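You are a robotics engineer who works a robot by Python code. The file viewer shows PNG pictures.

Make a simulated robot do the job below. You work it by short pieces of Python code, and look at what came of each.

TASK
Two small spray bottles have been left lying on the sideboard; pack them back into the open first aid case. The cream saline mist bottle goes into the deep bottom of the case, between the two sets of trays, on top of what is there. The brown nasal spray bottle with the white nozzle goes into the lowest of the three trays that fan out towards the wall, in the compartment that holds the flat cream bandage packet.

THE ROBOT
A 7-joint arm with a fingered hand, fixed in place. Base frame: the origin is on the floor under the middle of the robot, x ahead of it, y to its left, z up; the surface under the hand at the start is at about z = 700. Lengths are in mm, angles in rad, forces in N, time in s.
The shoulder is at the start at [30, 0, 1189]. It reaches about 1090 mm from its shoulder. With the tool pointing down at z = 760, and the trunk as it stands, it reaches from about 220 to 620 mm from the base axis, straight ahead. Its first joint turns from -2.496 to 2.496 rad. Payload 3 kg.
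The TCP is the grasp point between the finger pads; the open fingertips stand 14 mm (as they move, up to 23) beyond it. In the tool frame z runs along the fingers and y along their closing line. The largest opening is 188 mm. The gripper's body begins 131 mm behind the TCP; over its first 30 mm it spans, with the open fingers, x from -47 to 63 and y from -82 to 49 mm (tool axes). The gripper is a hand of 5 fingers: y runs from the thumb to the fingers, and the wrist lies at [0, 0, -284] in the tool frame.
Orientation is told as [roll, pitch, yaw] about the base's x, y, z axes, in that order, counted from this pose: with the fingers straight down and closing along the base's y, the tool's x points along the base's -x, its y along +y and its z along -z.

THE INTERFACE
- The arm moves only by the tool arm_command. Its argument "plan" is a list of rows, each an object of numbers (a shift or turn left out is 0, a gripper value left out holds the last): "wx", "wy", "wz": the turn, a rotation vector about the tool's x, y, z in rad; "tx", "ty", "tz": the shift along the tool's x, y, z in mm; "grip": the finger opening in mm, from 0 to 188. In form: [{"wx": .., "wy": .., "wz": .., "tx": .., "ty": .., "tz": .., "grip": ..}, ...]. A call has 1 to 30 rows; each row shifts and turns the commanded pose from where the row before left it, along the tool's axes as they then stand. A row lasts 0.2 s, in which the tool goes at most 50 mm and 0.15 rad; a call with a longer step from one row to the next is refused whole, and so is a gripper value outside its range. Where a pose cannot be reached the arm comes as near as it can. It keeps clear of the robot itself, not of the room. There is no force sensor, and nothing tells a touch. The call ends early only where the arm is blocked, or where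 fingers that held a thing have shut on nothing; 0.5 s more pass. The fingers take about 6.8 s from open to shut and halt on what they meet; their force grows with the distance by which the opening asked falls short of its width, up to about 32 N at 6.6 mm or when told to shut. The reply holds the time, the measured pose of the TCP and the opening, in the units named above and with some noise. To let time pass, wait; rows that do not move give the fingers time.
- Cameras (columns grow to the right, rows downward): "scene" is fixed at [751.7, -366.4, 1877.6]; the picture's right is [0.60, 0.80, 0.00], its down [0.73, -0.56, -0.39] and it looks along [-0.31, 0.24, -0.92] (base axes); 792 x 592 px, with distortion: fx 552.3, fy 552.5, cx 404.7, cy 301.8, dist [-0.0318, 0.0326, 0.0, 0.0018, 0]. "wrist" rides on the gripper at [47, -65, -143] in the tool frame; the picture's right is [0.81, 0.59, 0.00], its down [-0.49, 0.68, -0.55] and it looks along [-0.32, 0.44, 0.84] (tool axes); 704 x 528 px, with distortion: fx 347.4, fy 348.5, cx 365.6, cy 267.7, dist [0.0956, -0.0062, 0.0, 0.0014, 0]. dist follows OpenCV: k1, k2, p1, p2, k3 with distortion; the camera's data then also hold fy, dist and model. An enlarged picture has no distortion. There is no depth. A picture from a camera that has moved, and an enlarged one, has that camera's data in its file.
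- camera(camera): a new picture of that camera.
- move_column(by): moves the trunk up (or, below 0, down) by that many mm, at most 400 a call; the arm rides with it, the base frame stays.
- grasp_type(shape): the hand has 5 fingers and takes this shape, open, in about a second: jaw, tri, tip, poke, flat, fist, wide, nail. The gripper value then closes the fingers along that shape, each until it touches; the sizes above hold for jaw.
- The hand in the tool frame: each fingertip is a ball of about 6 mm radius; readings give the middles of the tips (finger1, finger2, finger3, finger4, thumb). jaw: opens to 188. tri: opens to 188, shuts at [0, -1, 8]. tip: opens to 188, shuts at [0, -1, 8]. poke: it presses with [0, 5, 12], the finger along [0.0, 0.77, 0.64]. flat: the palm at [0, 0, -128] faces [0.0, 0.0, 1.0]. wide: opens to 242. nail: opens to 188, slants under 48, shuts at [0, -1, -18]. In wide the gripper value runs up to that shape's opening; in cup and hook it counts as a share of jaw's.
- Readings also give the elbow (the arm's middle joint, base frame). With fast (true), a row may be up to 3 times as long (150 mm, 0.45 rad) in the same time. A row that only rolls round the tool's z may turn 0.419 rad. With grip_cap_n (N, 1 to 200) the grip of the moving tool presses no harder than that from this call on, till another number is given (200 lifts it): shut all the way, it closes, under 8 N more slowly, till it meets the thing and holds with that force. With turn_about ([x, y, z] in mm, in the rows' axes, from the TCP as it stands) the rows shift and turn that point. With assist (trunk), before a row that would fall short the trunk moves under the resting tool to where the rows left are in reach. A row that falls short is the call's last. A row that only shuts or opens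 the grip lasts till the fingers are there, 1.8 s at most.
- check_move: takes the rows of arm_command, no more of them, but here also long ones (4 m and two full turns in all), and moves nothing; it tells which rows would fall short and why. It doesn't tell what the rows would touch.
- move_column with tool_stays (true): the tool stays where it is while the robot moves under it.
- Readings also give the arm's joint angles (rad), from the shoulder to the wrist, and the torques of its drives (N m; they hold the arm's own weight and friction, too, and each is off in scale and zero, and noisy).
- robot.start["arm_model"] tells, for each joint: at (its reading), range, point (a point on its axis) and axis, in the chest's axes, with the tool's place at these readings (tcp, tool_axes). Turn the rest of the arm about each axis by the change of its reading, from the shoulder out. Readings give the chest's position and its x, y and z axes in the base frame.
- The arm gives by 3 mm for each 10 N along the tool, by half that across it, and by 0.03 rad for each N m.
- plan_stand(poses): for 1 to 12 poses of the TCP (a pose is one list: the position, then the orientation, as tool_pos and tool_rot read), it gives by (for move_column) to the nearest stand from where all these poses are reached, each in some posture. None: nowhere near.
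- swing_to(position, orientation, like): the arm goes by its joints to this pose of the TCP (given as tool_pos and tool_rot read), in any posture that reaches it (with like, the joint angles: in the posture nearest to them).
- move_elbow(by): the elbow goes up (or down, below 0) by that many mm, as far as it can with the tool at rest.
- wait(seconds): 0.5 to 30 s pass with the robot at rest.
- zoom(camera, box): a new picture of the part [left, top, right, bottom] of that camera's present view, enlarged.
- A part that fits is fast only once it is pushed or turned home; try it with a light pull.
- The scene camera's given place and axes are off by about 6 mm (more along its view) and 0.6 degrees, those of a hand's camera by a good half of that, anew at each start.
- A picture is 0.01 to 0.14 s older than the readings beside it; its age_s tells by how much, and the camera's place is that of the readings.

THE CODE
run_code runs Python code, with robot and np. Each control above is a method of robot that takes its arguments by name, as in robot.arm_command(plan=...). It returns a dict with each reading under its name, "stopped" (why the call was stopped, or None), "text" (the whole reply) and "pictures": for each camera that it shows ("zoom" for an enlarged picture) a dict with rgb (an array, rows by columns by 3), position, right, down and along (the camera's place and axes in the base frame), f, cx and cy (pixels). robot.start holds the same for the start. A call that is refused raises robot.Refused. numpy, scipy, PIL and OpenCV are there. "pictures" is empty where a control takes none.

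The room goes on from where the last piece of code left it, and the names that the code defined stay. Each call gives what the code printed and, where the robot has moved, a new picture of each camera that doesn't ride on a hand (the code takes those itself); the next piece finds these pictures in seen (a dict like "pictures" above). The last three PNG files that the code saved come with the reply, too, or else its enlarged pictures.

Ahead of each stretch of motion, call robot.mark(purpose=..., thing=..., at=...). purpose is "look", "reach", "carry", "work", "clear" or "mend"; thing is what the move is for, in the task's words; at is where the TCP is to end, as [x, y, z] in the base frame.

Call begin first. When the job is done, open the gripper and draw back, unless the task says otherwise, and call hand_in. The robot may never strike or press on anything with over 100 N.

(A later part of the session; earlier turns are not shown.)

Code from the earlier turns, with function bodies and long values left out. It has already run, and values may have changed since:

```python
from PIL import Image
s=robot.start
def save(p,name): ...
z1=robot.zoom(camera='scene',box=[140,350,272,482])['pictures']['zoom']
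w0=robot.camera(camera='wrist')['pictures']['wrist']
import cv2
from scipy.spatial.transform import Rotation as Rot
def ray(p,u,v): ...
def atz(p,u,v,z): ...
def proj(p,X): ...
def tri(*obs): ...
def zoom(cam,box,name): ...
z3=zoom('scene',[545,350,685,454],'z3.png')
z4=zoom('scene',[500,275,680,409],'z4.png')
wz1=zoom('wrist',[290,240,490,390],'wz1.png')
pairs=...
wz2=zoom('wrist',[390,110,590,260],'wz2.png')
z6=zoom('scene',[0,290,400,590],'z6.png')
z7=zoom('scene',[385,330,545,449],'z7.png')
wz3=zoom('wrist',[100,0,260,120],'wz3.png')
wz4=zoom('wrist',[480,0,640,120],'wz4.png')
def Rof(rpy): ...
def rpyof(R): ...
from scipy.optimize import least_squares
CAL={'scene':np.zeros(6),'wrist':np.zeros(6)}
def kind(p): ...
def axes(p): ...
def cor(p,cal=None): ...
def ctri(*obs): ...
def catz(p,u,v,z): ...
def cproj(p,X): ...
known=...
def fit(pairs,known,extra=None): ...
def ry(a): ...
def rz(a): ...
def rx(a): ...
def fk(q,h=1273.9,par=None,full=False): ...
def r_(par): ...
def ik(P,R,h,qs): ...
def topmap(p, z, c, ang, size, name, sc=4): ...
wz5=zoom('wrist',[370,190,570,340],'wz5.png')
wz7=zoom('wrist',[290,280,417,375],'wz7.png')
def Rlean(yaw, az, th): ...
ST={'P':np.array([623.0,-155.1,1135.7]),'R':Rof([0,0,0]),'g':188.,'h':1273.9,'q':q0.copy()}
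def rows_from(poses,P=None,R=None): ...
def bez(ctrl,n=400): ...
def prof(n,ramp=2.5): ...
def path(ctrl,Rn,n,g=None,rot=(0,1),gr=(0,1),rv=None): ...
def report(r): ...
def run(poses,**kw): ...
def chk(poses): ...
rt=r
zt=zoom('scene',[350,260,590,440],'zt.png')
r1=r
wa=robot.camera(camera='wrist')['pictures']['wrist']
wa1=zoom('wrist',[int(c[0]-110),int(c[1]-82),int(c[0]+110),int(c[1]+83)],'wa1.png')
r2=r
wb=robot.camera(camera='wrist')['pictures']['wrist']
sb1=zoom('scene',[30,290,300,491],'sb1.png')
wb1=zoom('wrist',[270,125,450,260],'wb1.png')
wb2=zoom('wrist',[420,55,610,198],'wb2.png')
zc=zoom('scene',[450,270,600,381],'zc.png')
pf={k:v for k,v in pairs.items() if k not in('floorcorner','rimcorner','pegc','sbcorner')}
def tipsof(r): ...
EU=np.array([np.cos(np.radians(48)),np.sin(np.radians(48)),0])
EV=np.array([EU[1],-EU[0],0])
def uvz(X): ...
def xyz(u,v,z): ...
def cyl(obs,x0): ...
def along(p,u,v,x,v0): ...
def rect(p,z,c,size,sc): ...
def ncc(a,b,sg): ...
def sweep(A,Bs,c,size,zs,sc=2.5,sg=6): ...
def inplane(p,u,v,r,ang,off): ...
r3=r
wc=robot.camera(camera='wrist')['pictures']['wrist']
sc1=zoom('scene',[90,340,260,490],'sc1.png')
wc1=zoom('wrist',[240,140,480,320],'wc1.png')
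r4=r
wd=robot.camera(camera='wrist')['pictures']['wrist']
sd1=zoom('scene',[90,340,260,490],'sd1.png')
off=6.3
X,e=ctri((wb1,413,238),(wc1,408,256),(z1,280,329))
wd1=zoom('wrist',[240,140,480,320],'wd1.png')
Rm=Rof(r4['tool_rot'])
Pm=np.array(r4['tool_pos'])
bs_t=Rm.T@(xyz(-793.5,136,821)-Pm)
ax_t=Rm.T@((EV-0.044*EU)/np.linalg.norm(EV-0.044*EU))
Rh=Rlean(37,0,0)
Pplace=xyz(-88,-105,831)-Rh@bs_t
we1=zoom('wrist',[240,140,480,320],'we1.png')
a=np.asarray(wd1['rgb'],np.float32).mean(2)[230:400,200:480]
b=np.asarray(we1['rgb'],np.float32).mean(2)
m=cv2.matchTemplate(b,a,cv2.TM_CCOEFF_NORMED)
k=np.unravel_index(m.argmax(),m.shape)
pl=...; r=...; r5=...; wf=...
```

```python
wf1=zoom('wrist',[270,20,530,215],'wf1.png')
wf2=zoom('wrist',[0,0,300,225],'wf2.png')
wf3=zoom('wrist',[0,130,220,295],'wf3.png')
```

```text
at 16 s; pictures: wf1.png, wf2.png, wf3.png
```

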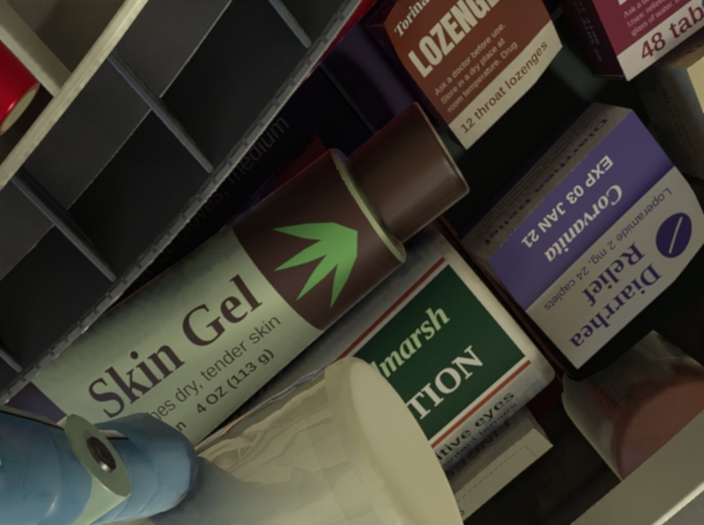

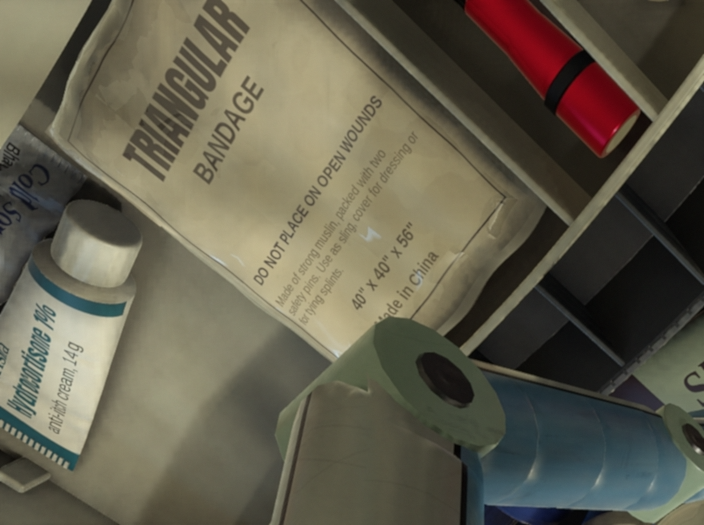

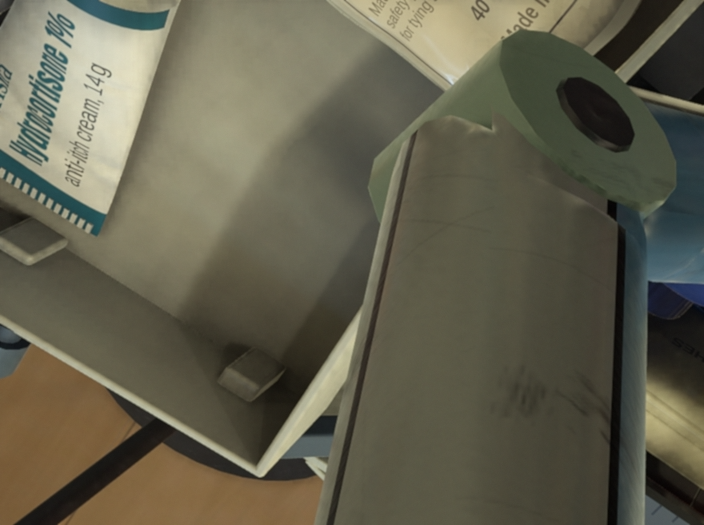

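```python
new={
'lz2':((zc,303,366),(wz2,222,351),(wf1,466,149)),
'lz1':((zc,216,361),(wz2,239,272),(wf1,562,46)),
'dr2':((zc,352,199),(wz2,371,418),(wf1,577,369)),
'leaf':((zc,408,378),(wz5,254,181),(wf1,357,229)),
'ss1':((zc,381,234),(wz5,393,167),(wf1,526,357)),
'ss4':((zc,372,319),(wz5,317,149),(wf1,449,263)),
'al':((zc,206,313),(wz2,290,272),(wf1,627,81)),
'rimcorner':((z3,633,197),(wz7,415,497),(wf3,259,473)),
'tube':((z3,579,373),(wz7,243,400),(wf3,98,236)),
'div':((z3,91,108),(wz1,354,166),(wf2,575,225)),
'DO':((z3,289,268),(wz7,347,204),(wf2,256,283)),
'WOUNDS':((z3,121,244),(wz7,379,46),(wf2,380,98)),
'China':((z3,170,176),(wz7,464,114),(wf2,436,253)),
'B':((wz7,281,162),(wf2,200,180)),
'gel_l':((zc,487,415),(wz5,212,230),(wf1,249,293)),
'gel_S':((zc,636,452),(wz5,176,319),(wf1,99,406)),
'gel_g':((zc,506,370),(wz5,244,246),(wf1,272,352)),
}
pairs.update(new); pf.update({k:v for k,v in new.items() if k not in('rimcorner','gel_l','gel_S','gel_g','B')})
pf['dot']=((z1,256,497),(wa1,87,493),(wb1,162,398),(wc1,129,405))
fit(pf,known)
for k in list(new)+['pk1','div_mid','floorcorner','pegc','crimp','S of saline','N of solution','wd4','noz','dot','sbcorner','tc_left','fardiv']:
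    X,e=ctri(*pairs[k]); print(k,uvz(X).round(1),e)
zs=np.arange(785,845,.5); c=(-100,-115); size=(200,130); sc=4.6
SS=[]
for z in zs:
    a,b,d=[rect(p,z,c,size,sc) for p in (zc,wz5,wf1)]
    SS.append(ncc(a,b,9))
SS=np.array(SS); Z=zs[SS.argmax(0)]; S=SS.max(0)
# keep only clear peaks
far=np.abs(zs[:,None,None]-Z[None])>5; S2=np.where(far,SS,-1).max(0); Q=np.where(S>.7,S-S2,0)
im=rect(zc,815,c,size,sc).copy()
for j in range(15,im.shape[0]-12,30):
    for i in range(20,im.shape[1]-12,40):
        w=Q[j-12:j+12,i-12:i+12]; k=np.unravel_index(w.argmax(),w.shape)
        if w.max()>.12:
            t=str(int(Z[j-12:j+12,i-12:i+12][k])); cv2.putText(im,t,(i-13,j+4),0,.45,(0,0,0),3); cv2.putText(im,t,(i-13,j+4),0,.45,(0,255,255),1)
for t in range(-180,1,20): cv2.putText(im,str(t),(int((t-c[0]+size[0]/2)*sc)-12,10),0,.4,(255,255,0),1)
for t in range(-170,-50,10): cv2.putText(im,str(t),(0,int((t-c[1]+size[1]/2)*sc)+4),0,.4,(255,255,0),1)
Image.fromarray(im).save('hm.png')
```

```text
[-5.454  1.811 -8.29  -8.186 15.873  9.723] [ 0.471 -1.646  0.742 -4.757  6.746  4.019] 21.063456090578526
lz2 [-169.8 -120.   777.9] [0.1, 0.3, 0.4]
lz1 [-204.5 -120.4  774.6] [0.4, 0.4, 0.0]
dr2 [-152.8 -186.9  795.3] [0.2, 0.2, 0.1]
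leaf [-135.6 -104.8  815.9] [0.6, 0.3, 0.3]
ss1 [-144.5 -166.5  809. ] [0.3, 0.8, 0.5]
ss4 [-146.5 -133.1  801.6] [0.5, 0.2, 0.3]
al [-210.  -137.9  783.9] [0.3, 0.2, 0.1]
rimcorner [ 93.4 -15.2 873.8] [0.7, 0.8, 0.8]
tube [ 79.5  40.1 850.8] [0.7, 0.1, 0.6]
div [-85.7 -33.2 873.7] [0.3, 0.4, 0.2]
DO [-21.5  15.9 870.5] [0.1, 0.3, 0.2]
WOUNDS [-77.1  12.  870.8] [0.3, 0.2, 0.2]
China [-59.  -12.5 873. ] [1.2, 0.2, 1.0]
B [-34.   34.9 869.2] [0.0, 0.0]
gel_l [-102.3  -96.   803.7] [0.6, 0.9, 0.9]
gel_S [-43.  -89.  792.4] [0.9, 2.3, 2.0]
gel_g [ -95.1 -113.   804.6] [1.7, 1.7, 0.4]
pk1 [ -9.9 -20.6 862.2] [0.1, 0.1]
div_mid [-90.   44.3 929. ] [0.5, 0.5]
floorcorner [ 93.7 -13.4 844.9] [1.0, 1.0]
pegc [ 85.3  -3.9 854.6] [0.9, 0.9]
crimp [  -4.8 -116.5  780.8] [0.3, 0.3]
S of saline [ -43.8 -155.4  806.8] [1.1, 1.1]
N of solution [-132.3 -153.8  813.6] [0.1, 0.1]
wd4 [ -19.2 -133.6  811.2] [0.4, 0.4]
noz [-770.4   84.9  817.7] [0.3, 0.4, 0.4]
dot [-795.4  183.1  827.6] [0.2, 0.2, 0.3]
sbcorner [-705.8  370.9  796.6] [0.4, 0.4]
tc_left [-293.1  -35.3  877. ] [0.2, 0.2]
fardiv [-115.1 -196.4  876.3] [0.2, 0.2]
at 16 s; pictures: hm.png
```

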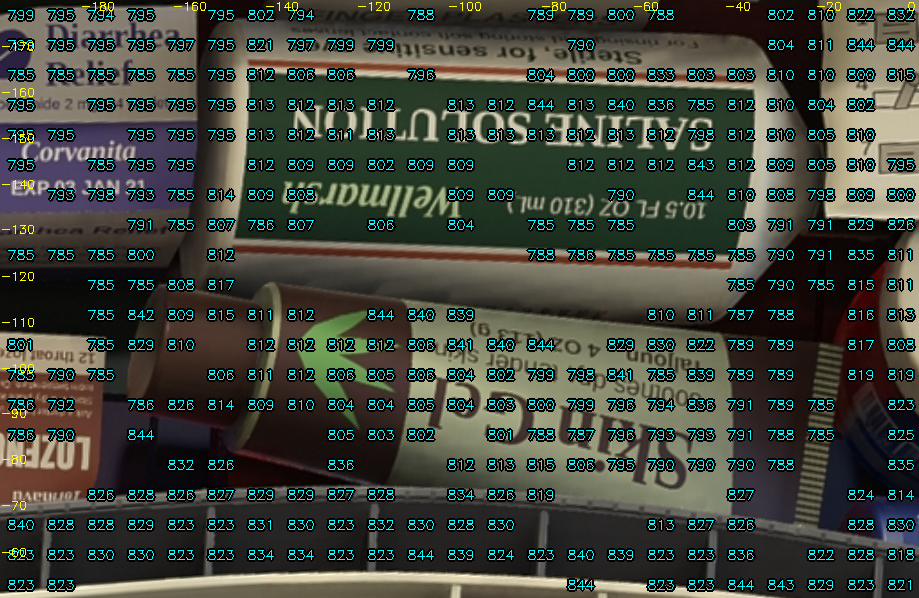

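```python
sf2=zoom('scene',[495,270,640,378],'sf2.png')
wf4=zoom('wrist',[240,140,480,320],'wf4.png')
wf5=zoom('wrist',[220,200,560,455],'wf5.png')
print(cproj(sf2,tipsof(r5)))
for p,r_ in ((sb1,r2),(sc1,r3),(sd1,r4),(zt,rt),(z7,s)): print(cproj(p,tipsof(r_)).round(0).tolist())
```

```text
[[ 80.319 279.335]
 [361.16  205.577]
 [443.591 229.354]
 [687.305 433.284]
 [385.722 338.348]]
[[370.0, 127.0], [473.0, 313.0], [439.0, 418.0], [197.0, 575.0], [290.0, 345.0]]
[[413.0, 82.0], [510.0, 335.0], [481.0, 432.0], [222.0, 642.0], [350.0, 364.0]]
[[424.0, 135.0], [481.0, 349.0], [459.0, 405.0], [264.0, 607.0], [378.0, 368.0]]
[[104.0, 111.0], [427.0, 103.0], [601.0, 297.0], [522.0, 612.0], [196.0, 445.0]]
[[102.0, -66.0], [468.0, -190.0], [730.0, 103.0], [523.0, 441.0], [118.0, 327.0]]
at 16 s; pictures: sf2.png, wf4.png, wf5.png
```

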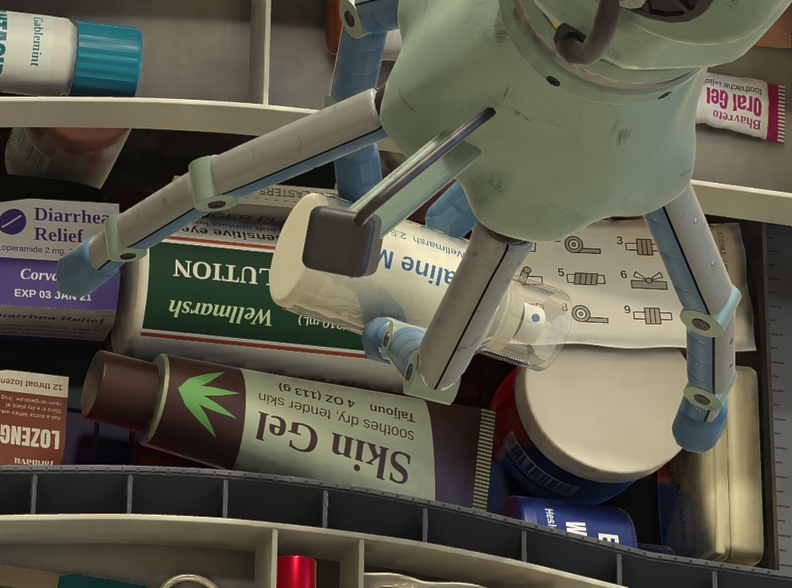

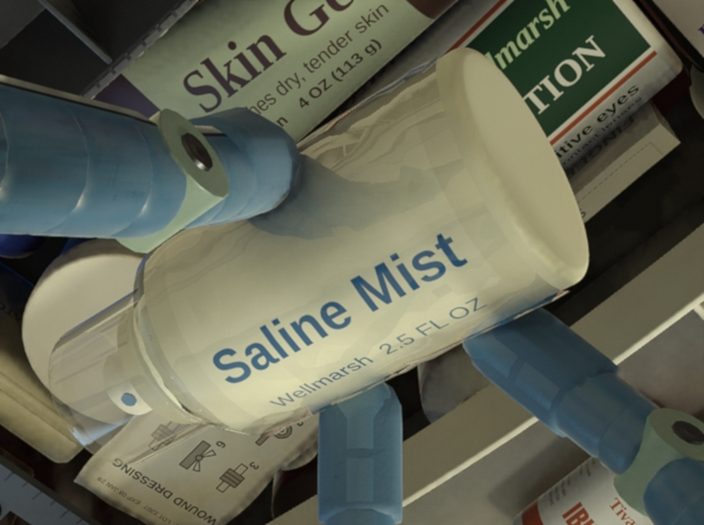

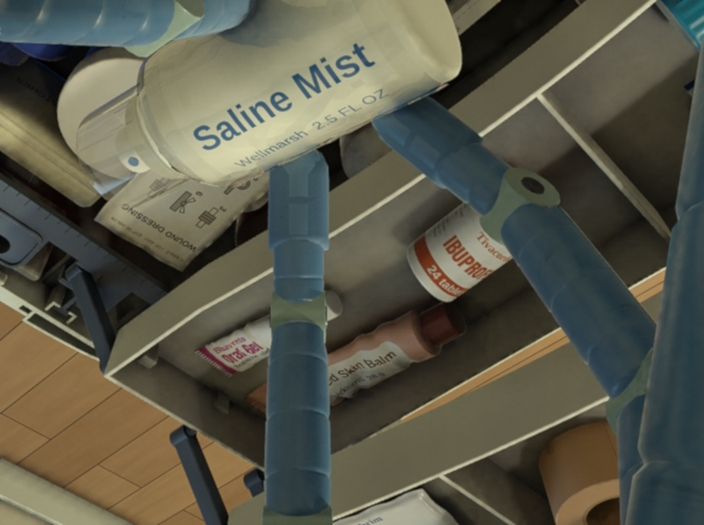

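```python
def balls(r):
    T=np.array(r['fingertips'],float); out=[]
    for t in T:
        rr=np.hypot(t[0],t[1]); a=np.interp(rr,[20,40,56,100,144],np.radians([-38,-28,-18,6,42]))
        out.append(t-3*np.array([t[0]/rr*np.sin(a),t[1]/rr*np.sin(a),np.cos(a)]))
    return np.array(r['tool_pos'])+np.array(out)@Rof(r['tool_rot']).T
STN=[(w0,s),(wa,r1),(wb,r2),(wc,r3),(wf,r5)]
def stn(p): return int(np.argmin([np.linalg.norm(np.array(p['position'])-w['position']) for w,_ in STN]))
KN=[(z7,115,327,0,s,4),(z7,530,443,0,s,3),(z7,738,101,0,s,2),(zt,104,107,0,rt,0),(wz1,258,482,0,s,2),(wz3,385,118,0,s,4),(wz4,250,125,0,s,0),
    (sb1,476,309,2,r2,1),(sb1,368,125,2,r2,0),(sb1,198,573,2,r2,3),(wb,467,271,2,r2,1),(wb,362,327,2,r2,2),(wb,280,139,2,r2,4),
    (wc1,590,357,3,r3,1),(wc1,360,485,3,r3,2),(wc1,193,95,3,r3,4),(sc1,514,331,3,r3,1),(sc1,413,80,3,r3,0),
    (sf2,78,272,4,r5,0),(sf2,698,428,4,r5,3),(sf2,384,338,4,r5,4)]
pf.update({'dot2':((sf2,535,318),(wf4,128,399)),'pin':((sf2,387,340),(wf4,198,152)),
'farcorner':((z4,671,144),(wz1,578,492),(wf5,106,374)),'fardiv':((zc,494,103),(wz5,494,318),(wf5,538,92)),
'wd2':((z4,578,158),(wz1,591,375),(wf5,181,269)),'wd3':((z4,587,260),(wz1,495,369),(wf5,95,219)),
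'ipin':((sf2,128,256),(wf,575,12)),'ikn':((sf2,215,205),(wf,601,114))})
pf['noz']=((z1,374,271),(wa1,372,371),(wb2,65,446),(wc,471,209)); pf['sbcorner']=((z6,411,561),(wb,257,344),(wc,226,408))
pairs.update(pf)
XB=np.r_[CAL['scene'],CAL['wrist']]
def delta(x,i):
    e=x[12+6*i:18+6*i]; return Rot.from_rotvec(e[3:]).as_matrix(), np.array(STN[i][1]['tool_pos']), e[:3]
def cor(p,x=None):
    x=XB if x is None else x
    k=kind(p); c=x[:6] if k=='scene' else x[6:12]; A=axes(p); q=dict(p)
    pos=np.array(p['position'])+A@c[:3]; B=A@Rot.from_rotvec(c[3:]).as_matrix()
    if k=='wrist':
        i=stn(p)
        if np.linalg.norm(np.array(p['position'])-STN[i][0]['position'])<3 and len(x)>=18+6*i:
            D,P,t=delta(x,i); pos=P+D@(pos-P)+t; B=D@B
    q['position']=pos; q['right'],q['down'],q['along']=B.T; return q
def local(p,u,v):
    q=dict(p); q['right'],q['down'],q['along']=np.eye(3); return ray(q,u,v)[1]
def BA(sp=0.8,sr=0.003,verbose=True):
    global XB
    cid=lambda p: -1 if kind(p)=='scene' else stn(p)
    O={k:[(cid(p),local(p,u,v),max(1.5/p['f'],0.0006)) for p,u,v in obs] for k,obs in pf.items()}
    K=[(cid(p),local(p,u,v),i,balls(r_)[j]) for p,u,v,i,r_,j in KN]
    def res(x):
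        cams={}
        for i,p in [(-1,z1)]+[(i,w) for i,(w,_) in enumerate(STN)]:
            q=cor(p,x); cams[i]=(q['position'],np.stack([q['right'],q['down'],q['along']],1))
        r=list(x[:3]/[4,4,7])+list(x[3:6]/0.008)+list(x[6:9]/[2.2,2.2,4])+list(x[9:12]/0.0045)+list((x[12:].reshape(-1,6)/([sp]*3+[sr]*3)).ravel())
        Xs={}
        for k,obs in O.items():
            rs=[(cams[c][0],cams[c][1]@d,sg) for c,d,sg in obs]; A=np.zeros((3,3)); b=np.zeros(3)
            for o,d,_ in rs: M=np.eye(3)-np.outer(d,d); A+=M; b+=M@o
            X=np.linalg.solve(A,b); Xs[k]=X
            for o,d,sg in rs: y=X-o; r+=list((y-d*(y@d))/max(0.35,sg*np.linalg.norm(y)))
        for c,d,i,X in K:
            D,P,t=delta(x,i); y=P+D@(X-P)+t-cams[c][0]; d=cams[c][1]@d; r+=list((y-d*(y@d))/1.3)
        zr=np.array([Xs[k][2] for k in ('div','tc_left','fardiv','farcorner')]); r+=list((zr-zr.mean())/2)
        return np.array(r)
    x0=np.zeros(12+6*len(STN)); x0[:len(XB)]=XB
    so=least_squares(res,x0,x_scale=np.tile([1,1,1,.002,.002,.002],2+len(STN)),loss='soft_l1',f_scale=1.5,max_nfev=30)
    XB=so.x; print(XB.reshape(-1,6)*[1,1,1,1e3,1e3,1e3],so.cost)
for sp,sr in ((0.3,0.001),(0.8,0.003)):
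    BA(sp,sr)
    for k in ['leaf','gel_l','gel_S','crimp','N of solution','S of saline','rimcorner','div','tc_left','fardiv','farcorner','tube','DO','pk1','floorcorner','div_mid','dot','dot2','noz']:
        X,e=ctri(*pairs[k]); print(k,uvz(X).round(1),e)
    print('dot in tool',Rof(r5['tool_rot']).T@(ctri(*pairs['dot2'])[0]-r5['tool_pos']),Rof(r3['tool_rot']).T@(ctri(*pairs['dot'])[0]-r3['tool_pos']))
```

```text
[[-3.94   0.819 -9.268 -9.662 14.776 10.298]
 [ 0.151 -1.52  -0.162 -5.37   5.277  2.602]
 [-0.008  0.145  0.022 -0.141  0.296 -0.391]
 [ 0.242  0.189  0.06   0.58  -0.57  -0.263]
 [-0.134 -0.131 -0.111 -0.263  0.184  0.324]
 [-0.005  0.035  0.03   0.04   0.073 -0.08 ]
 [-0.068 -0.225 -0.013  0.108 -0.093  0.39 ]] 43.442540820445345
leaf [-135.3 -104.   816.1] [0.5, 0.3, 0.4]
gel_l [-101.9  -95.1  803.7] [0.6, 1.0, 1.0]
gel_S [-42.4 -88.  792.3] [0.8, 2.2, 1.9]
crimp [  -4.6 -115.3  781.4] [0.2, 0.2]
N of solution [-131.9 -152.9  813.5] [0.0, 0.0]
S of saline [ -43.6 -154.4  807.1] [1.1, 1.1]
rimcorner [ 93.7 -14.3 874.7] [0.5, 0.9, 0.7]
div [-85.3 -32.3 874.1] [0.3, 0.4, 0.2]
tc_left [-292.6  -34.6  876.4] [0.0, 0.0]
fardiv [-114.6 -195.7  875.8] [0.2, 0.6, 0.5]
farcorner [ 101.8 -171.3  875.6] [0.0, 0.5, 0.5]
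tube [ 79.9  41.1 851.7] [0.5, 0.1, 0.3]
DO [-21.1  16.8 871. ] [0.0, 0.3, 0.3]
pk1 [ -9.6 -19.6 862.8] [0.1, 0.1]
floorcorner [ 93.8 -12.2 845.7] [0.9, 0.9]
div_mid [-89.5  45.2 929.5] [0.6, 0.6]
dot [-795.7  184.   827.7] [0.2, 0.1, 0.0, 0.2]
dot2 [-40.1 -96.4 933.9] [0.0, 0.0]
noz [-770.7   85.6  817.3] [0.3, 0.1, 0.2, 0.3]
dot in tool [-50.148  -3.915  11.15 ] [-49.745  -2.598  11.179]
[[ -1.559  -0.139  -6.508 -11.13   12.191  10.945]
 [  0.317  -1.     -0.263  -2.747   4.065   1.267]
 [  0.03    0.534   0.094  -0.709   0.459  -1.091]
 [  0.555   0.448   0.051   1.903  -1.58   -0.995]
 [  0.068   0.067  -0.261  -0.699   0.187   1.464]
 [ -0.067   0.091   0.046   0.239   0.58   -0.458]
 [ -0.573  -1.827  -0.004   0.29    1.085   0.709]] 38.706505415298366
leaf [-137.1 -102.6  817.8] [0.5, 0.3, 0.3]
gel_l [-103.8  -94.   805.3] [0.6, 1.0, 1.0]
gel_S [-44.5 -86.9 793.7] [0.7, 2.2, 1.8]
crimp [  -7.  -114.   782.7] [0.2, 0.2]
N of solution [-133.7 -151.5  815.1] [0.0, 0.0]
S of saline [ -45.7 -152.9  808.4] [1.1, 1.1]
rimcorner [ 91.2 -13.6 875.6] [0.4, 0.9, 0.8]
div [-87.1 -31.5 875.4] [0.2, 0.4, 0.2]
tc_left [-293.3  -33.9  877.6] [0.1, 0.1]
fardiv [-116.4 -194.   877.1] [0.2, 0.6, 0.5]
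farcorner [  99.1 -170.   876.2] [0.0, 0.3, 0.3]
tube [ 77.3  41.5 852.8] [0.4, 0.2, 0.2]
DO [-23.1  17.3 872.2] [0.0, 0.3, 0.3]
pk1 [-11.8 -18.9 864. ] [0.1, 0.1]
floorcorner [ 91.2 -11.5 846.7] [0.9, 0.9]
div_mid [-91.   45.5 930.6] [0.5, 0.5]
dot [-795.7  183.9  827.8] [0.1, 0.1, 0.1, 0.2]
dot2 [-41.9 -95.6 934.3] [0.0, 0.0]
noz [-770.7   85.6  817.2] [0.3, 0.0, 0.1, 0.2]
dot in tool [-48.525  -5.073  10.754] [-49.688  -2.669  11.07 ]
at 16 s; pictures: none, as the robot has not moved
```

```python
zs=np.arange(775,835,.5); c=(-90,-120); size=(180,120); sc=4.6
SS=np.array([ncc(rect(zc,z,c,size,sc),rect(wz5,z,c,size,sc),9) for z in zs]); Z=zs[SS.argmax(0)]; S=SS.max(0)
far=np.abs(zs[:,None,None]-Z[None])>5; Q=np.where(S>.72,S-np.where(far,SS,-1).max(0),0)
jj,ii=np.nonzero(Q>.15); U=(ii-S.shape[1]/2)/sc+c[0]; V=(jj-S.shape[0]/2)/sc+c[1]; ZZ=Z[jj,ii]
print('     ',*['%5d'%u for u in range(-140,-9,10)])
for v in range(-170,-70,5):
    print('%5d'%v,*[('%5.0f'%np.median(ZZ[m]) if (m:=(abs(U-u)<5)&(abs(V-v)<2.5)).sum()>40 else '    .') for u in range(-140,-9,10)])
for q in ((166,344),(394,345),(373,431),(650,388),(659,487),(718,400),(332,342),(315,402)): print(q,uvz(catz(zc,*q,800 if q[0]<500 else 785)).round(1))
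print('jar',uvz(ctri((z4,467,310),(wz1,470,276))[0]), uvz(catz(z4,393,300,802)))
for ob in (((zc,455,457),(wz5,163,216),(wf1,307,42)),((zc,554,470),(wz5,152,279),(wf1,209,168)),((zc,455,457),(wz5,163,216),(wf1,209,168)),((zc,554,470),(wz5,152,279),(wf1,113,277))):
    X,e=ctri(*ob); print('grey rim',uvz(X),e)
```

```text
-140  -130  -120  -110  -100   -90   -80   -70   -60   -50   -40   -30   -20   -10
 -170   802   797     .     .     .     .     .     .     .     .     .   806   812   778
 -165   806   808     .   806     .     .     .     .     .     .     .   806   812   776
 -160   812   811   811     .   808   781   808     .     .   806   806   810   812   775
 -155   814   814   814     .   814   814   814   814   784   783   813   810   812   804
 -150   814   814   815     .   814   814   814   814   814     .   814   810   812     .
 -145   814   813   811   814   814   814   814   814   814   814   814   810   812     .
 -140   811   811   811   811   811     .     .     .     .     .   812   810   812   816
 -135   810     .     .     .   810     .     .     .     .     .   810   808     .     .
 -130     .     .     .     .     .     .     .     .     .   775   807   793   792     .
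 -125     .     .     .     .     .     .     .     .     .     .     .   793   834   830
 -120     .     .     .     .     .     .     .     .     .     .     .   792   777   814
 -115     .     .   831     .     .     .     .     .     .     .   788   788   782   816
 -110   813   814   812   834     .     .     .     .     .   811   790   790     .   817
 -105   814   814   812   808   834   834   830     .     .   818   790   790     .   818
 -100   814   810   807   808   806   804   834   832   832   775   791   791     .   820
  -95   812   809   808   807   806   804   801   800   788   786   791   791     .   822
  -90   810   807   806   806   806   779   801   800   796   796   791   790   784   824
  -85     .   807   806   804     .   792     .     .   797   795   791   790   784   828
  -80     .     .     .   802   812   806   804   799     .   779   790   790   784   830
  -75     .     .     .     .   821   820   812   802     .     .   790   790     .     .
(166, 344) [-228.7 -115.8  800. ]
(394, 345) [-139.  -121.9  800. ]
(373, 431) [-147.6  -85.8  800. ]
(650, 388) [ -34.5 -116.5  785. ]
(659, 487) [-32.9 -75.8 785. ]
(718, 400) [  -7.7 -113.5  785. ]
(332, 342) [-163.4 -121.4  800. ]
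(315, 402) [-170.2  -96.1  800. ]
jar [  29.365 -111.753  800.9  ] [  -5.821 -112.614  802.   ]
grey rim [-146.479  -55.826  878.7  ] [12.5, 4.0, 11.0]
grey rim [-112.704  -57.171  869.4  ] [16.6, 2.5, 14.9]
grey rim [-123.557  -64.892  833.3  ] [2.0, 1.6, 1.0]
grey rim [-86.081 -65.264 826.3  ] [1.8, 1.7, 2.1]
at 16 s; pictures: none, as the robot has not moved
```

```python
Rp=Rlean(38,0,0)
Pplace=xyz(-82,-113.5,820.5)-Rp@bs_t
Pc=Pplace-np.array([-1.1,1.2,-1.5])
pl=path([Pc+[0,0,45],Pc],Rp,9,rot=(0,.5))
chk(pl)
if 'every row is in reach' in robot.check_move(plan=rows_from(pl))['text']:
    robot.mark(purpose='carry',thing='cream saline mist bottle',at=Pplace.round(1).tolist())
    r=run(pl); r6=r
    wg=robot.camera(camera='wrist')['pictures']['wrist']; save(wg,'wg.png')
    wg4=zoom('wrist',[240,140,480,320],'wg4.png')
    sg2=zoom('scene',[495,280,640,388],'sg2.png')
```

```text
rows 9 max step 16.535740287162916 0.005044304196515301
every row is in reach
fingertips at the last pose, as now bent (base frame): [[597.0, 12.0, 826.0], [634.0, 109.0, 824.0], [657.0, 125.0, 824.0], [759.0, 139.0, 826.0], [674.0, 81.0, 824.0]]
clock: 18.7
tool_pos: [657.0, 101.4, 831.5]
tool_rot: [0.0, 0.001, 0.659]
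width: 40.8
shape: tri
fingertips: [[102.8, -33.0, 4.8], [15.8, 20.3, 7.5], [-13.7, 18.4, 6.5], [-102.2, -33.0, 5.7], [-0.6, -25.8, 6.9]]
joint angles: [-0.066, 0.504, -0.066, 0.051, 0.007, 0.476, -2.035]
joint torques: [-0.47, -15.37, 1.43, -1.05, -0.3, 0.03, 0.02]
elbow: [469.1, 61.5, 1219.5]
joints allow a turn about the tool's z of: [5.061, -1.047]
trunk travel left (down, up): [-158.0, 332.0]
chest position: [0.1, -0.7, 1132.3]
chest axes: [[1.0, 0.0, 0.0], [0.0, 1.0, 0.0], [0.0, 0.0, 1.0]]
stopped None | meas-cmd [-2.003  1.207 -1.44 ] [-0.001  0.001 -0.004]
at 19 s; pictures: scene, wg.png, wg4.png, sg2.png
```

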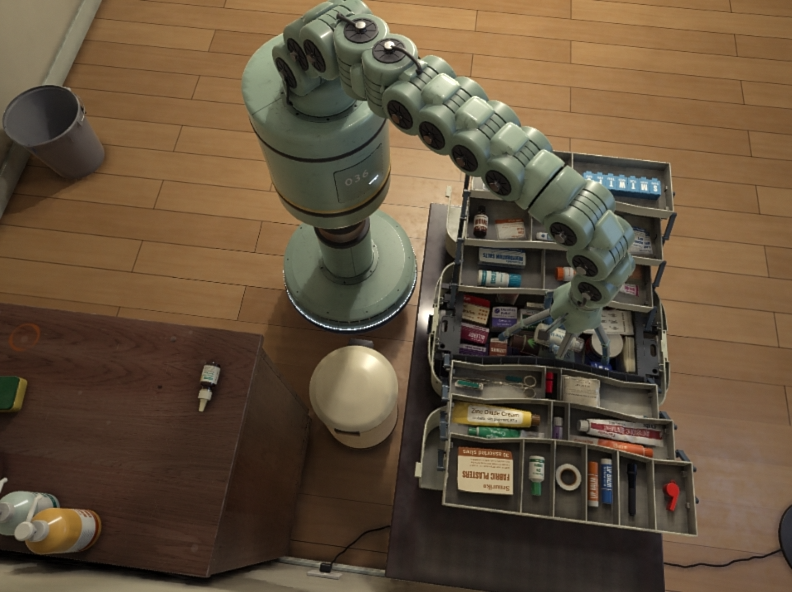

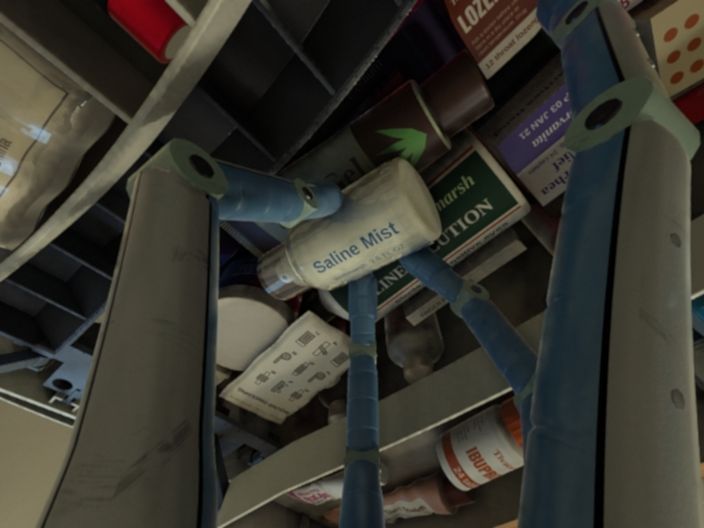

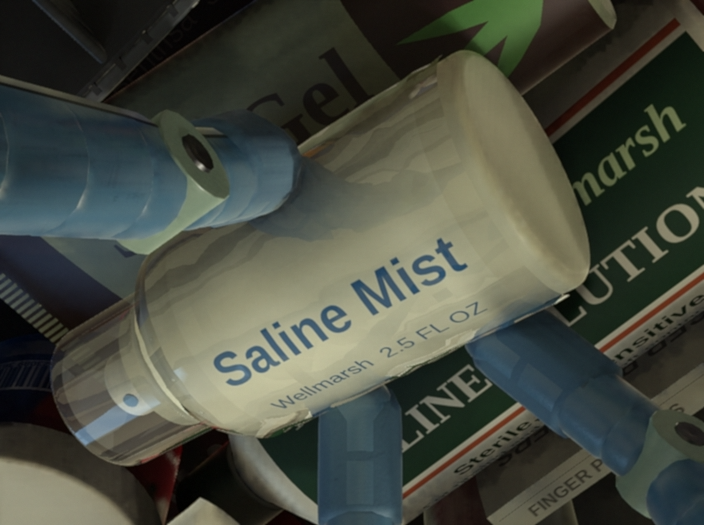

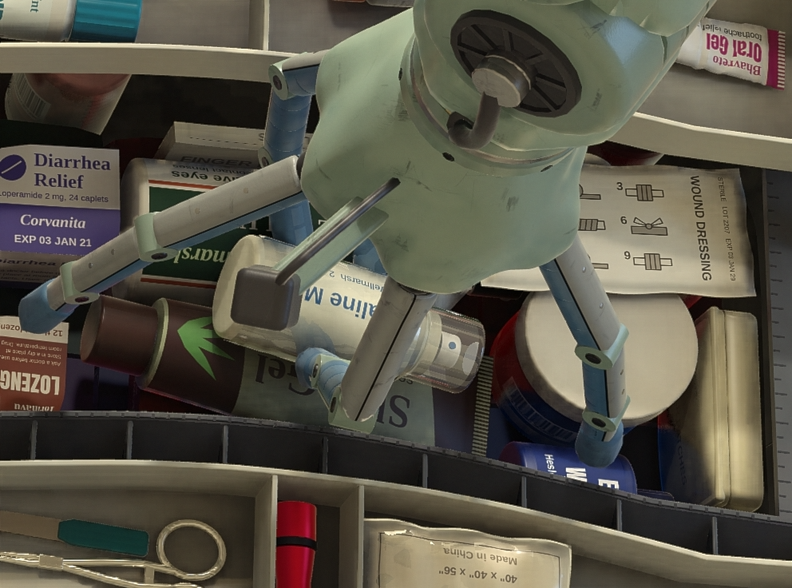

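```python
wg1=zoom('wrist',[360,20,600,200],'wg1.png')
wg2=zoom('wrist',[0,0,400,300],'wg2.png')
for k,ob in {'l':((wz5,212,230),(wf1,249,293),(wg4,345,80)),'lz2':pairs['lz2']+((wg,488,79),),'ss1':pairs['ss1']+((wg,517,203),),'ss4':pairs['ss4']+((wg4,688,33),),'leaf':pairs['leaf']+((wg,425,134),),'wd4':pairs['wd4']+((wg4,203,498),),'div':pairs['div']+((wg,130,124),)}.items():
    X,e=ctri(*ob); print(k,uvz(X).round(1),e, 'last two wrist', uvz(ctri(*[o for o in ob if kind(o[0])=='wrist'][-2:])[0]).round(1))
```

```text
l [-103.2  -94.6  804.7] [1.4, 0.5, 1.0] last two wrist [-104.9  -93.9  812.4]
lz2 [-171.1 -117.6  779.9] [0.0, 0.4, 0.3, 0.1] last two wrist [-171.  -116.9  781.8]
ss1 [-145.9 -164.   810.5] [0.3, 0.8, 0.7, 0.2] last two wrist [-146.  -166.5  806.1]
ss4 [-147.8 -131.   803.2] [0.4, 0.3, 0.1, 0.4] last two wrist [-147.6 -130.2  805.9]
leaf [-136.7 -103.1  817.2] [0.8, 0.5, 0.1, 1.0] last two wrist [-137.2 -100.8  829.3]
wd4 [ -21.2 -131.6  812.4] [0.7, 0.3, 0.7] last two wrist [ -27.3 -128.7  820.5]
div [-87.  -31.6 875.3] [0.3, 0.4, 0.1, 0.3] last two wrist [-87.1 -31.9 876. ]
at 19 s; pictures: wg1.png, wg2.png
```

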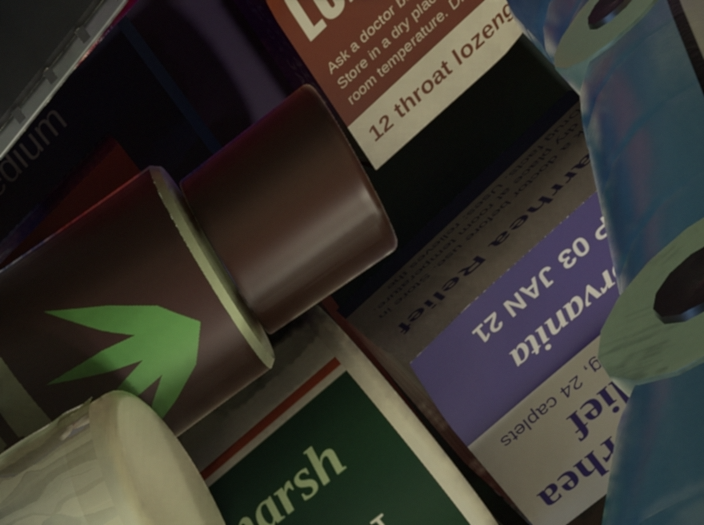

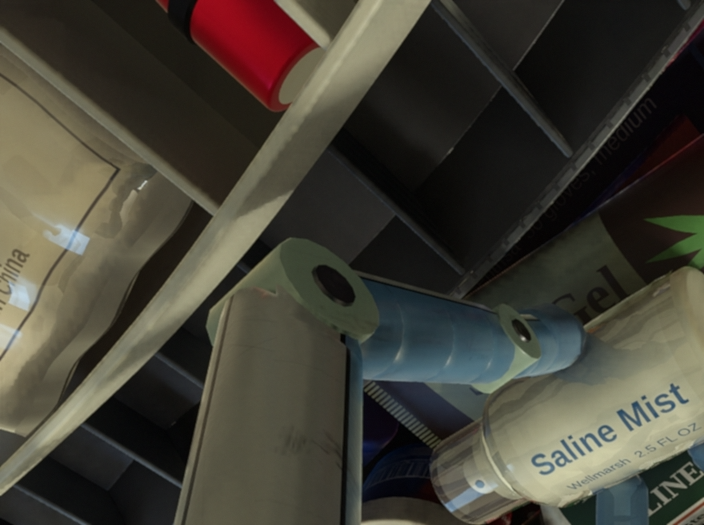

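```python
robot.mark(purpose='clear',thing='cream saline mist bottle',at=(Pplace+[0,0,130]).round(1).tolist())
r=robot.arm_command(plan=[{'grip':56}]); ST['g']=56; report(r); r7=r
wh=robot.camera(camera='wrist')['pictures']['wrist']; save(wh,'wh.png')
sh2=zoom('scene',[495,280,640,388],'sh2.png')
print(uvz(balls(r)))
```

```text
clock: 20.3
tool_pos: [657.0, 101.4, 831.2]
tool_rot: [0.0, 0.0, 0.659]
width: 56.9
shape: tri
fingertips: [[138.5, -45.5, -18.3], [19.8, 28.5, 6.5], [-20.3, 26.8, 7.4], [-138.1, -44.6, -18.1], [0.5, -34.3, 6.6]]
joint angles: [-0.066, 0.504, -0.066, 0.051, 0.007, 0.475, -2.035]
joint torques: [-0.78, -17.07, 1.18, -2.63, -0.18, -0.15, -0.01]
elbow: [467.6, 64.4, 1220.5]
joints allow a turn about the tool's z of: [5.061, -1.047]
trunk travel left (down, up): [-158.0, 332.0]
chest position: [0.1, -0.7, 1132.3]
chest axes: [[1.0, 0.0, 0.0], [0.0, 1.0, 0.0], [0.0, 0.0, 1.0]]
stopped None | meas-cmd [-2.003  1.207 -1.74 ] [-0.     0.    -0.004]
[[-225.893  -97.372  851.729]
 [ -98.55  -150.201  827.281]
 [ -57.613 -141.059  826.366]
 [  42.701  -49.746  851.529]
 [ -90.384  -82.069  827.176]]
at 20 s; pictures: scene, wh.png, sh2.png
```

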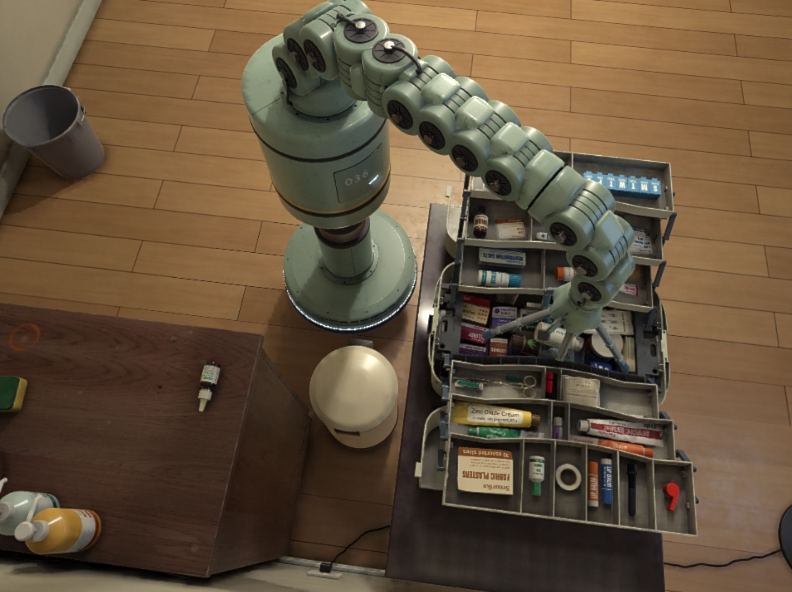

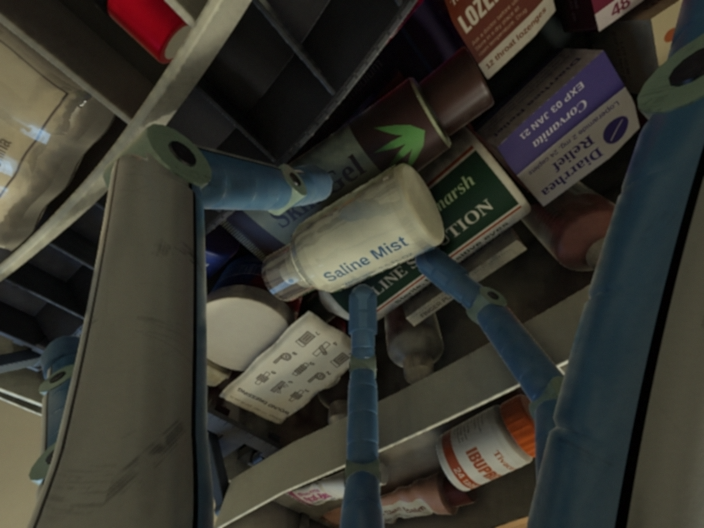

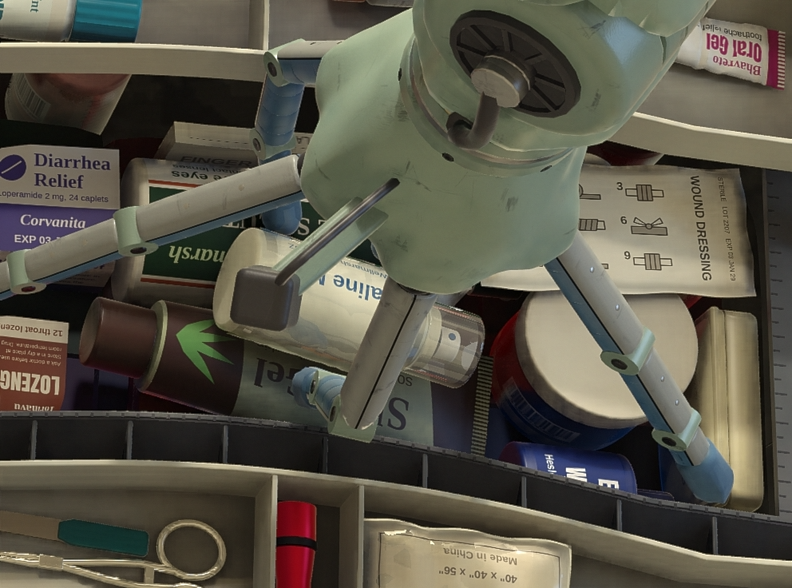

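```python
def UV(p,pts,z): return np.array([uvz(catz(p,u,v,z)) for u,v in pts]).round(1)
near=np.r_[UV(zc,[(11,477),(140,503),(300,503),(400,506)],876.5),UV(z3,[(0,95),(91,103),(200,120),(300,141),(380,162),(452,183),(540,189),(632,196)],876)]
mid=UV(z3,[(0,281),(137,297),(240,315),(340,336),(440,360),(525,384),(620,390),(724,397)],931)
grey=np.r_[UV(zc,[(100,447),(270,452),(360,453),(455,457),(554,470),(650,486),(745,506)],828),UV(z3,[(360,120),(458,137),(556,149)],828)]
print(near[:,:2].tolist()); print(mid[:,:2].tolist()); print(grey[:,:2].tolist())
print('endwall rim',UV(wf3,[(259,473),(130,396),(0,319)],876).tolist(), UV(z3,[(632,196),(640,380)],876).tolist())
for z in (844,847,850): print('endwall floor',z,UV(wf3,[(70,251),(185,322),(290,390)],z).tolist(),UV(z3,[(597,290),(603,380)],z).tolist())
for z in (858,861,864): print('packet edge',z,UV(wf2,[(48,130),(130,205),(230,278),(330,360)],z).tolist(),UV(z3,[(309,175),(308,250),(308,318)],z).tolist(),UV(wz7,[(250,201),(350,213),(465,226)],z).tolist())
print('tube',UV(wf2,[(142,237),(135,290),(110,375),(76,468)],855).tolist(),UV(wz7,[(246,220),(250,270),(244,395)],855).tolist())
print('peg',UV(wf3,[(218,380),(252,403),(286,370),(252,347)],857).tolist(),UV(z3,[(587,241),(610,243),(610,265),(587,263)],857).tolist())
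print('mid tray bottom edge',[UV(wf2,[(0,147),(50,72),(92,5)],z).tolist() for z in (895,900,905)])
print('scissor etc',uvz(ctri(*pairs['ring1'])[0]))
cn=cyl([(z1,390,72),(z1,372,138),(z1,460,82),(z1,444,150),(wb2,497,89),(wb2,312,203),(wb2,582,259),(wb2,389,364),(wa1,621,149),(wa1,515,216),(wa1,666,251),(wa1,560,314)],[-768,817,0,0,17,15])
print('nasal bottom',along(wb2,547,67,cn,15),along(wb2,624,232,cn,15),'shoulder',along(wb2,305,210,cn,15),along(wb2,378,369,cn,15),'neck',along(wb2,290,267,cn,15),'collar',along(wb2,225,281,cn,15),along(wb2,152,327,cn,15),'tip',along(wb2,64,447,cn,15))
for k in ('ulv1','ulv2','noz','sbcorner'): print(k,uvz(ctri(*pairs[k])[0]))
topmap(wf,852,xyz(20,20,0)[:2],np.radians(48),(240,160),'m3.png')
```

```text
[[-293.3, -34.2], [-246.9, -27.8], [-189.7, -31.9], [-153.9, -33.4], [-117.8, -33.9], [-87.3, -33.3], [-51.0, -30.0], [-18.0, -25.1], [8.2, -19.8], [31.6, -14.3], [60.7, -14.4], [91.1, -14.2]]
[[-133.1, 42.4], [-90.9, 44.4], [-59.3, 47.8], [-28.8, 52.1], [1.4, 57.4], [26.9, 63.0], [55.9, 62.7], [87.5, 62.6]]
[[-256.5, -62.9], [-192.3, -65.6], [-158.4, -67.6], [-122.5, -68.6], [-85.3, -66.2], [-49.4, -62.5], [-14.1, -57.2], [20.3, -48.3], [54.2, -44.6], [88.1, -42.7]]
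endwall rim [[91.7, -13.1, 876.0], [89.9, 15.1, 876.0], [88.5, 41.1, 876.0]] [[91.1, -14.2, 876.0], [87.2, 47.1, 876.0]]
endwall floor 844 [[94.0, 48.7, 844.0], [95.1, 22.8, 844.0], [97.1, -3.1, 844.0]] [[90.4, 10.5, 844.0], [89.3, 41.0, 844.0]]
endwall floor 847 [[91.0, 47.4, 847.0], [92.1, 21.8, 847.0], [94.0, -3.7, 847.0]] [[89.1, 11.2, 847.0], [88.0, 41.6, 847.0]]
endwall floor 850 [[88.1, 46.2, 850.0], [89.1, 20.9, 850.0], [91.0, -4.3, 850.0]] [[87.7, 12.0, 850.0], [86.7, 42.3, 850.0]]
packet edge 858 [[-14.9, 71.8, 858.0], [-11.4, 52.1, 858.0], [-11.2, 27.5, 858.0], [-8.7, -0.5, 858.0]] [[-9.4, -18.7, 858.0], [-11.5, 7.2, 858.0], [-13.0, 30.3, 858.0]] [[-9.3, 44.2, 858.0], [-7.7, 15.4, 858.0], [-6.2, -18.1, 858.0]]
packet edge 861 [[-16.6, 70.1, 861.0], [-13.2, 50.8, 861.0], [-13.0, 26.5, 861.0], [-10.5, -1.1, 861.0]] [[-10.5, -17.9, 861.0], [-12.5, 8.0, 861.0], [-14.0, 31.0, 861.0]] [[-11.9, 44.2, 861.0], [-10.3, 15.5, 861.0], [-8.8, -17.7, 861.0]]
packet edge 864 [[-18.4, 68.5, 864.0], [-15.0, 49.4, 864.0], [-14.8, 25.4, 864.0], [-12.3, -1.8, 864.0]] [[-11.6, -17.0, 864.0], [-13.6, 8.7, 864.0], [-15.1, 31.7, 864.0]] [[-14.5, 44.1, 864.0], [-13.0, 15.7, 864.0], [-11.5, -17.3, 864.0]]
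tube [[-4.0, 48.7, 855.0], [10.4, 45.5, 855.0], [38.2, 42.6, 855.0], [73.7, 40.4, 855.0]] [[0.7, 45.0, 855.0], [20.1, 42.7, 855.0], [72.6, 41.5, 855.0]]
peg [[92.7, 7.6, 857.0], [93.7, -0.6, 857.0], [79.2, -3.0, 857.0], [78.4, 5.2, 857.0]] [[83.0, -2.8, 857.0], [90.6, -2.7, 857.0], [89.9, 4.9, 857.0], [82.2, 4.7, 857.0]]
mid tray bottom edge [[[-26.8, 57.8, 895.0], [-47.1, 54.5, 895.0], [-63.5, 52.1, 895.0]], [[-30.0, 54.9, 900.0], [-49.7, 51.7, 900.0], [-65.7, 49.4, 900.0]], [[-33.1, 52.0, 905.0], [-52.3, 48.9, 905.0], [-67.9, 46.7, 905.0]]]
scissor etc [-141.563  -10.464  852.6  ]
u,z,du,dz,rad [-766.866  817.119   -0.052   -0.004   15.504] at v 15 [-0.2 -0.1 -0.5  0.1  0.4  0.  -0.1  0.1 -0.4  0.3  0.4 -0.  -0.1]
nasal bottom -9.5 -9.7 shoulder 30.8 31.5 neck 36.9 collar 47.3 61.9 tip 86.1
ulv1 [-756.296   25.649  827.   ]
ulv2 [-773.028   24.701  832.2  ]
noz [-770.695   85.577  817.2  ]
sbcorner [-706.173  371.693  798.   ]
at 20 s; pictures: m3.png
```

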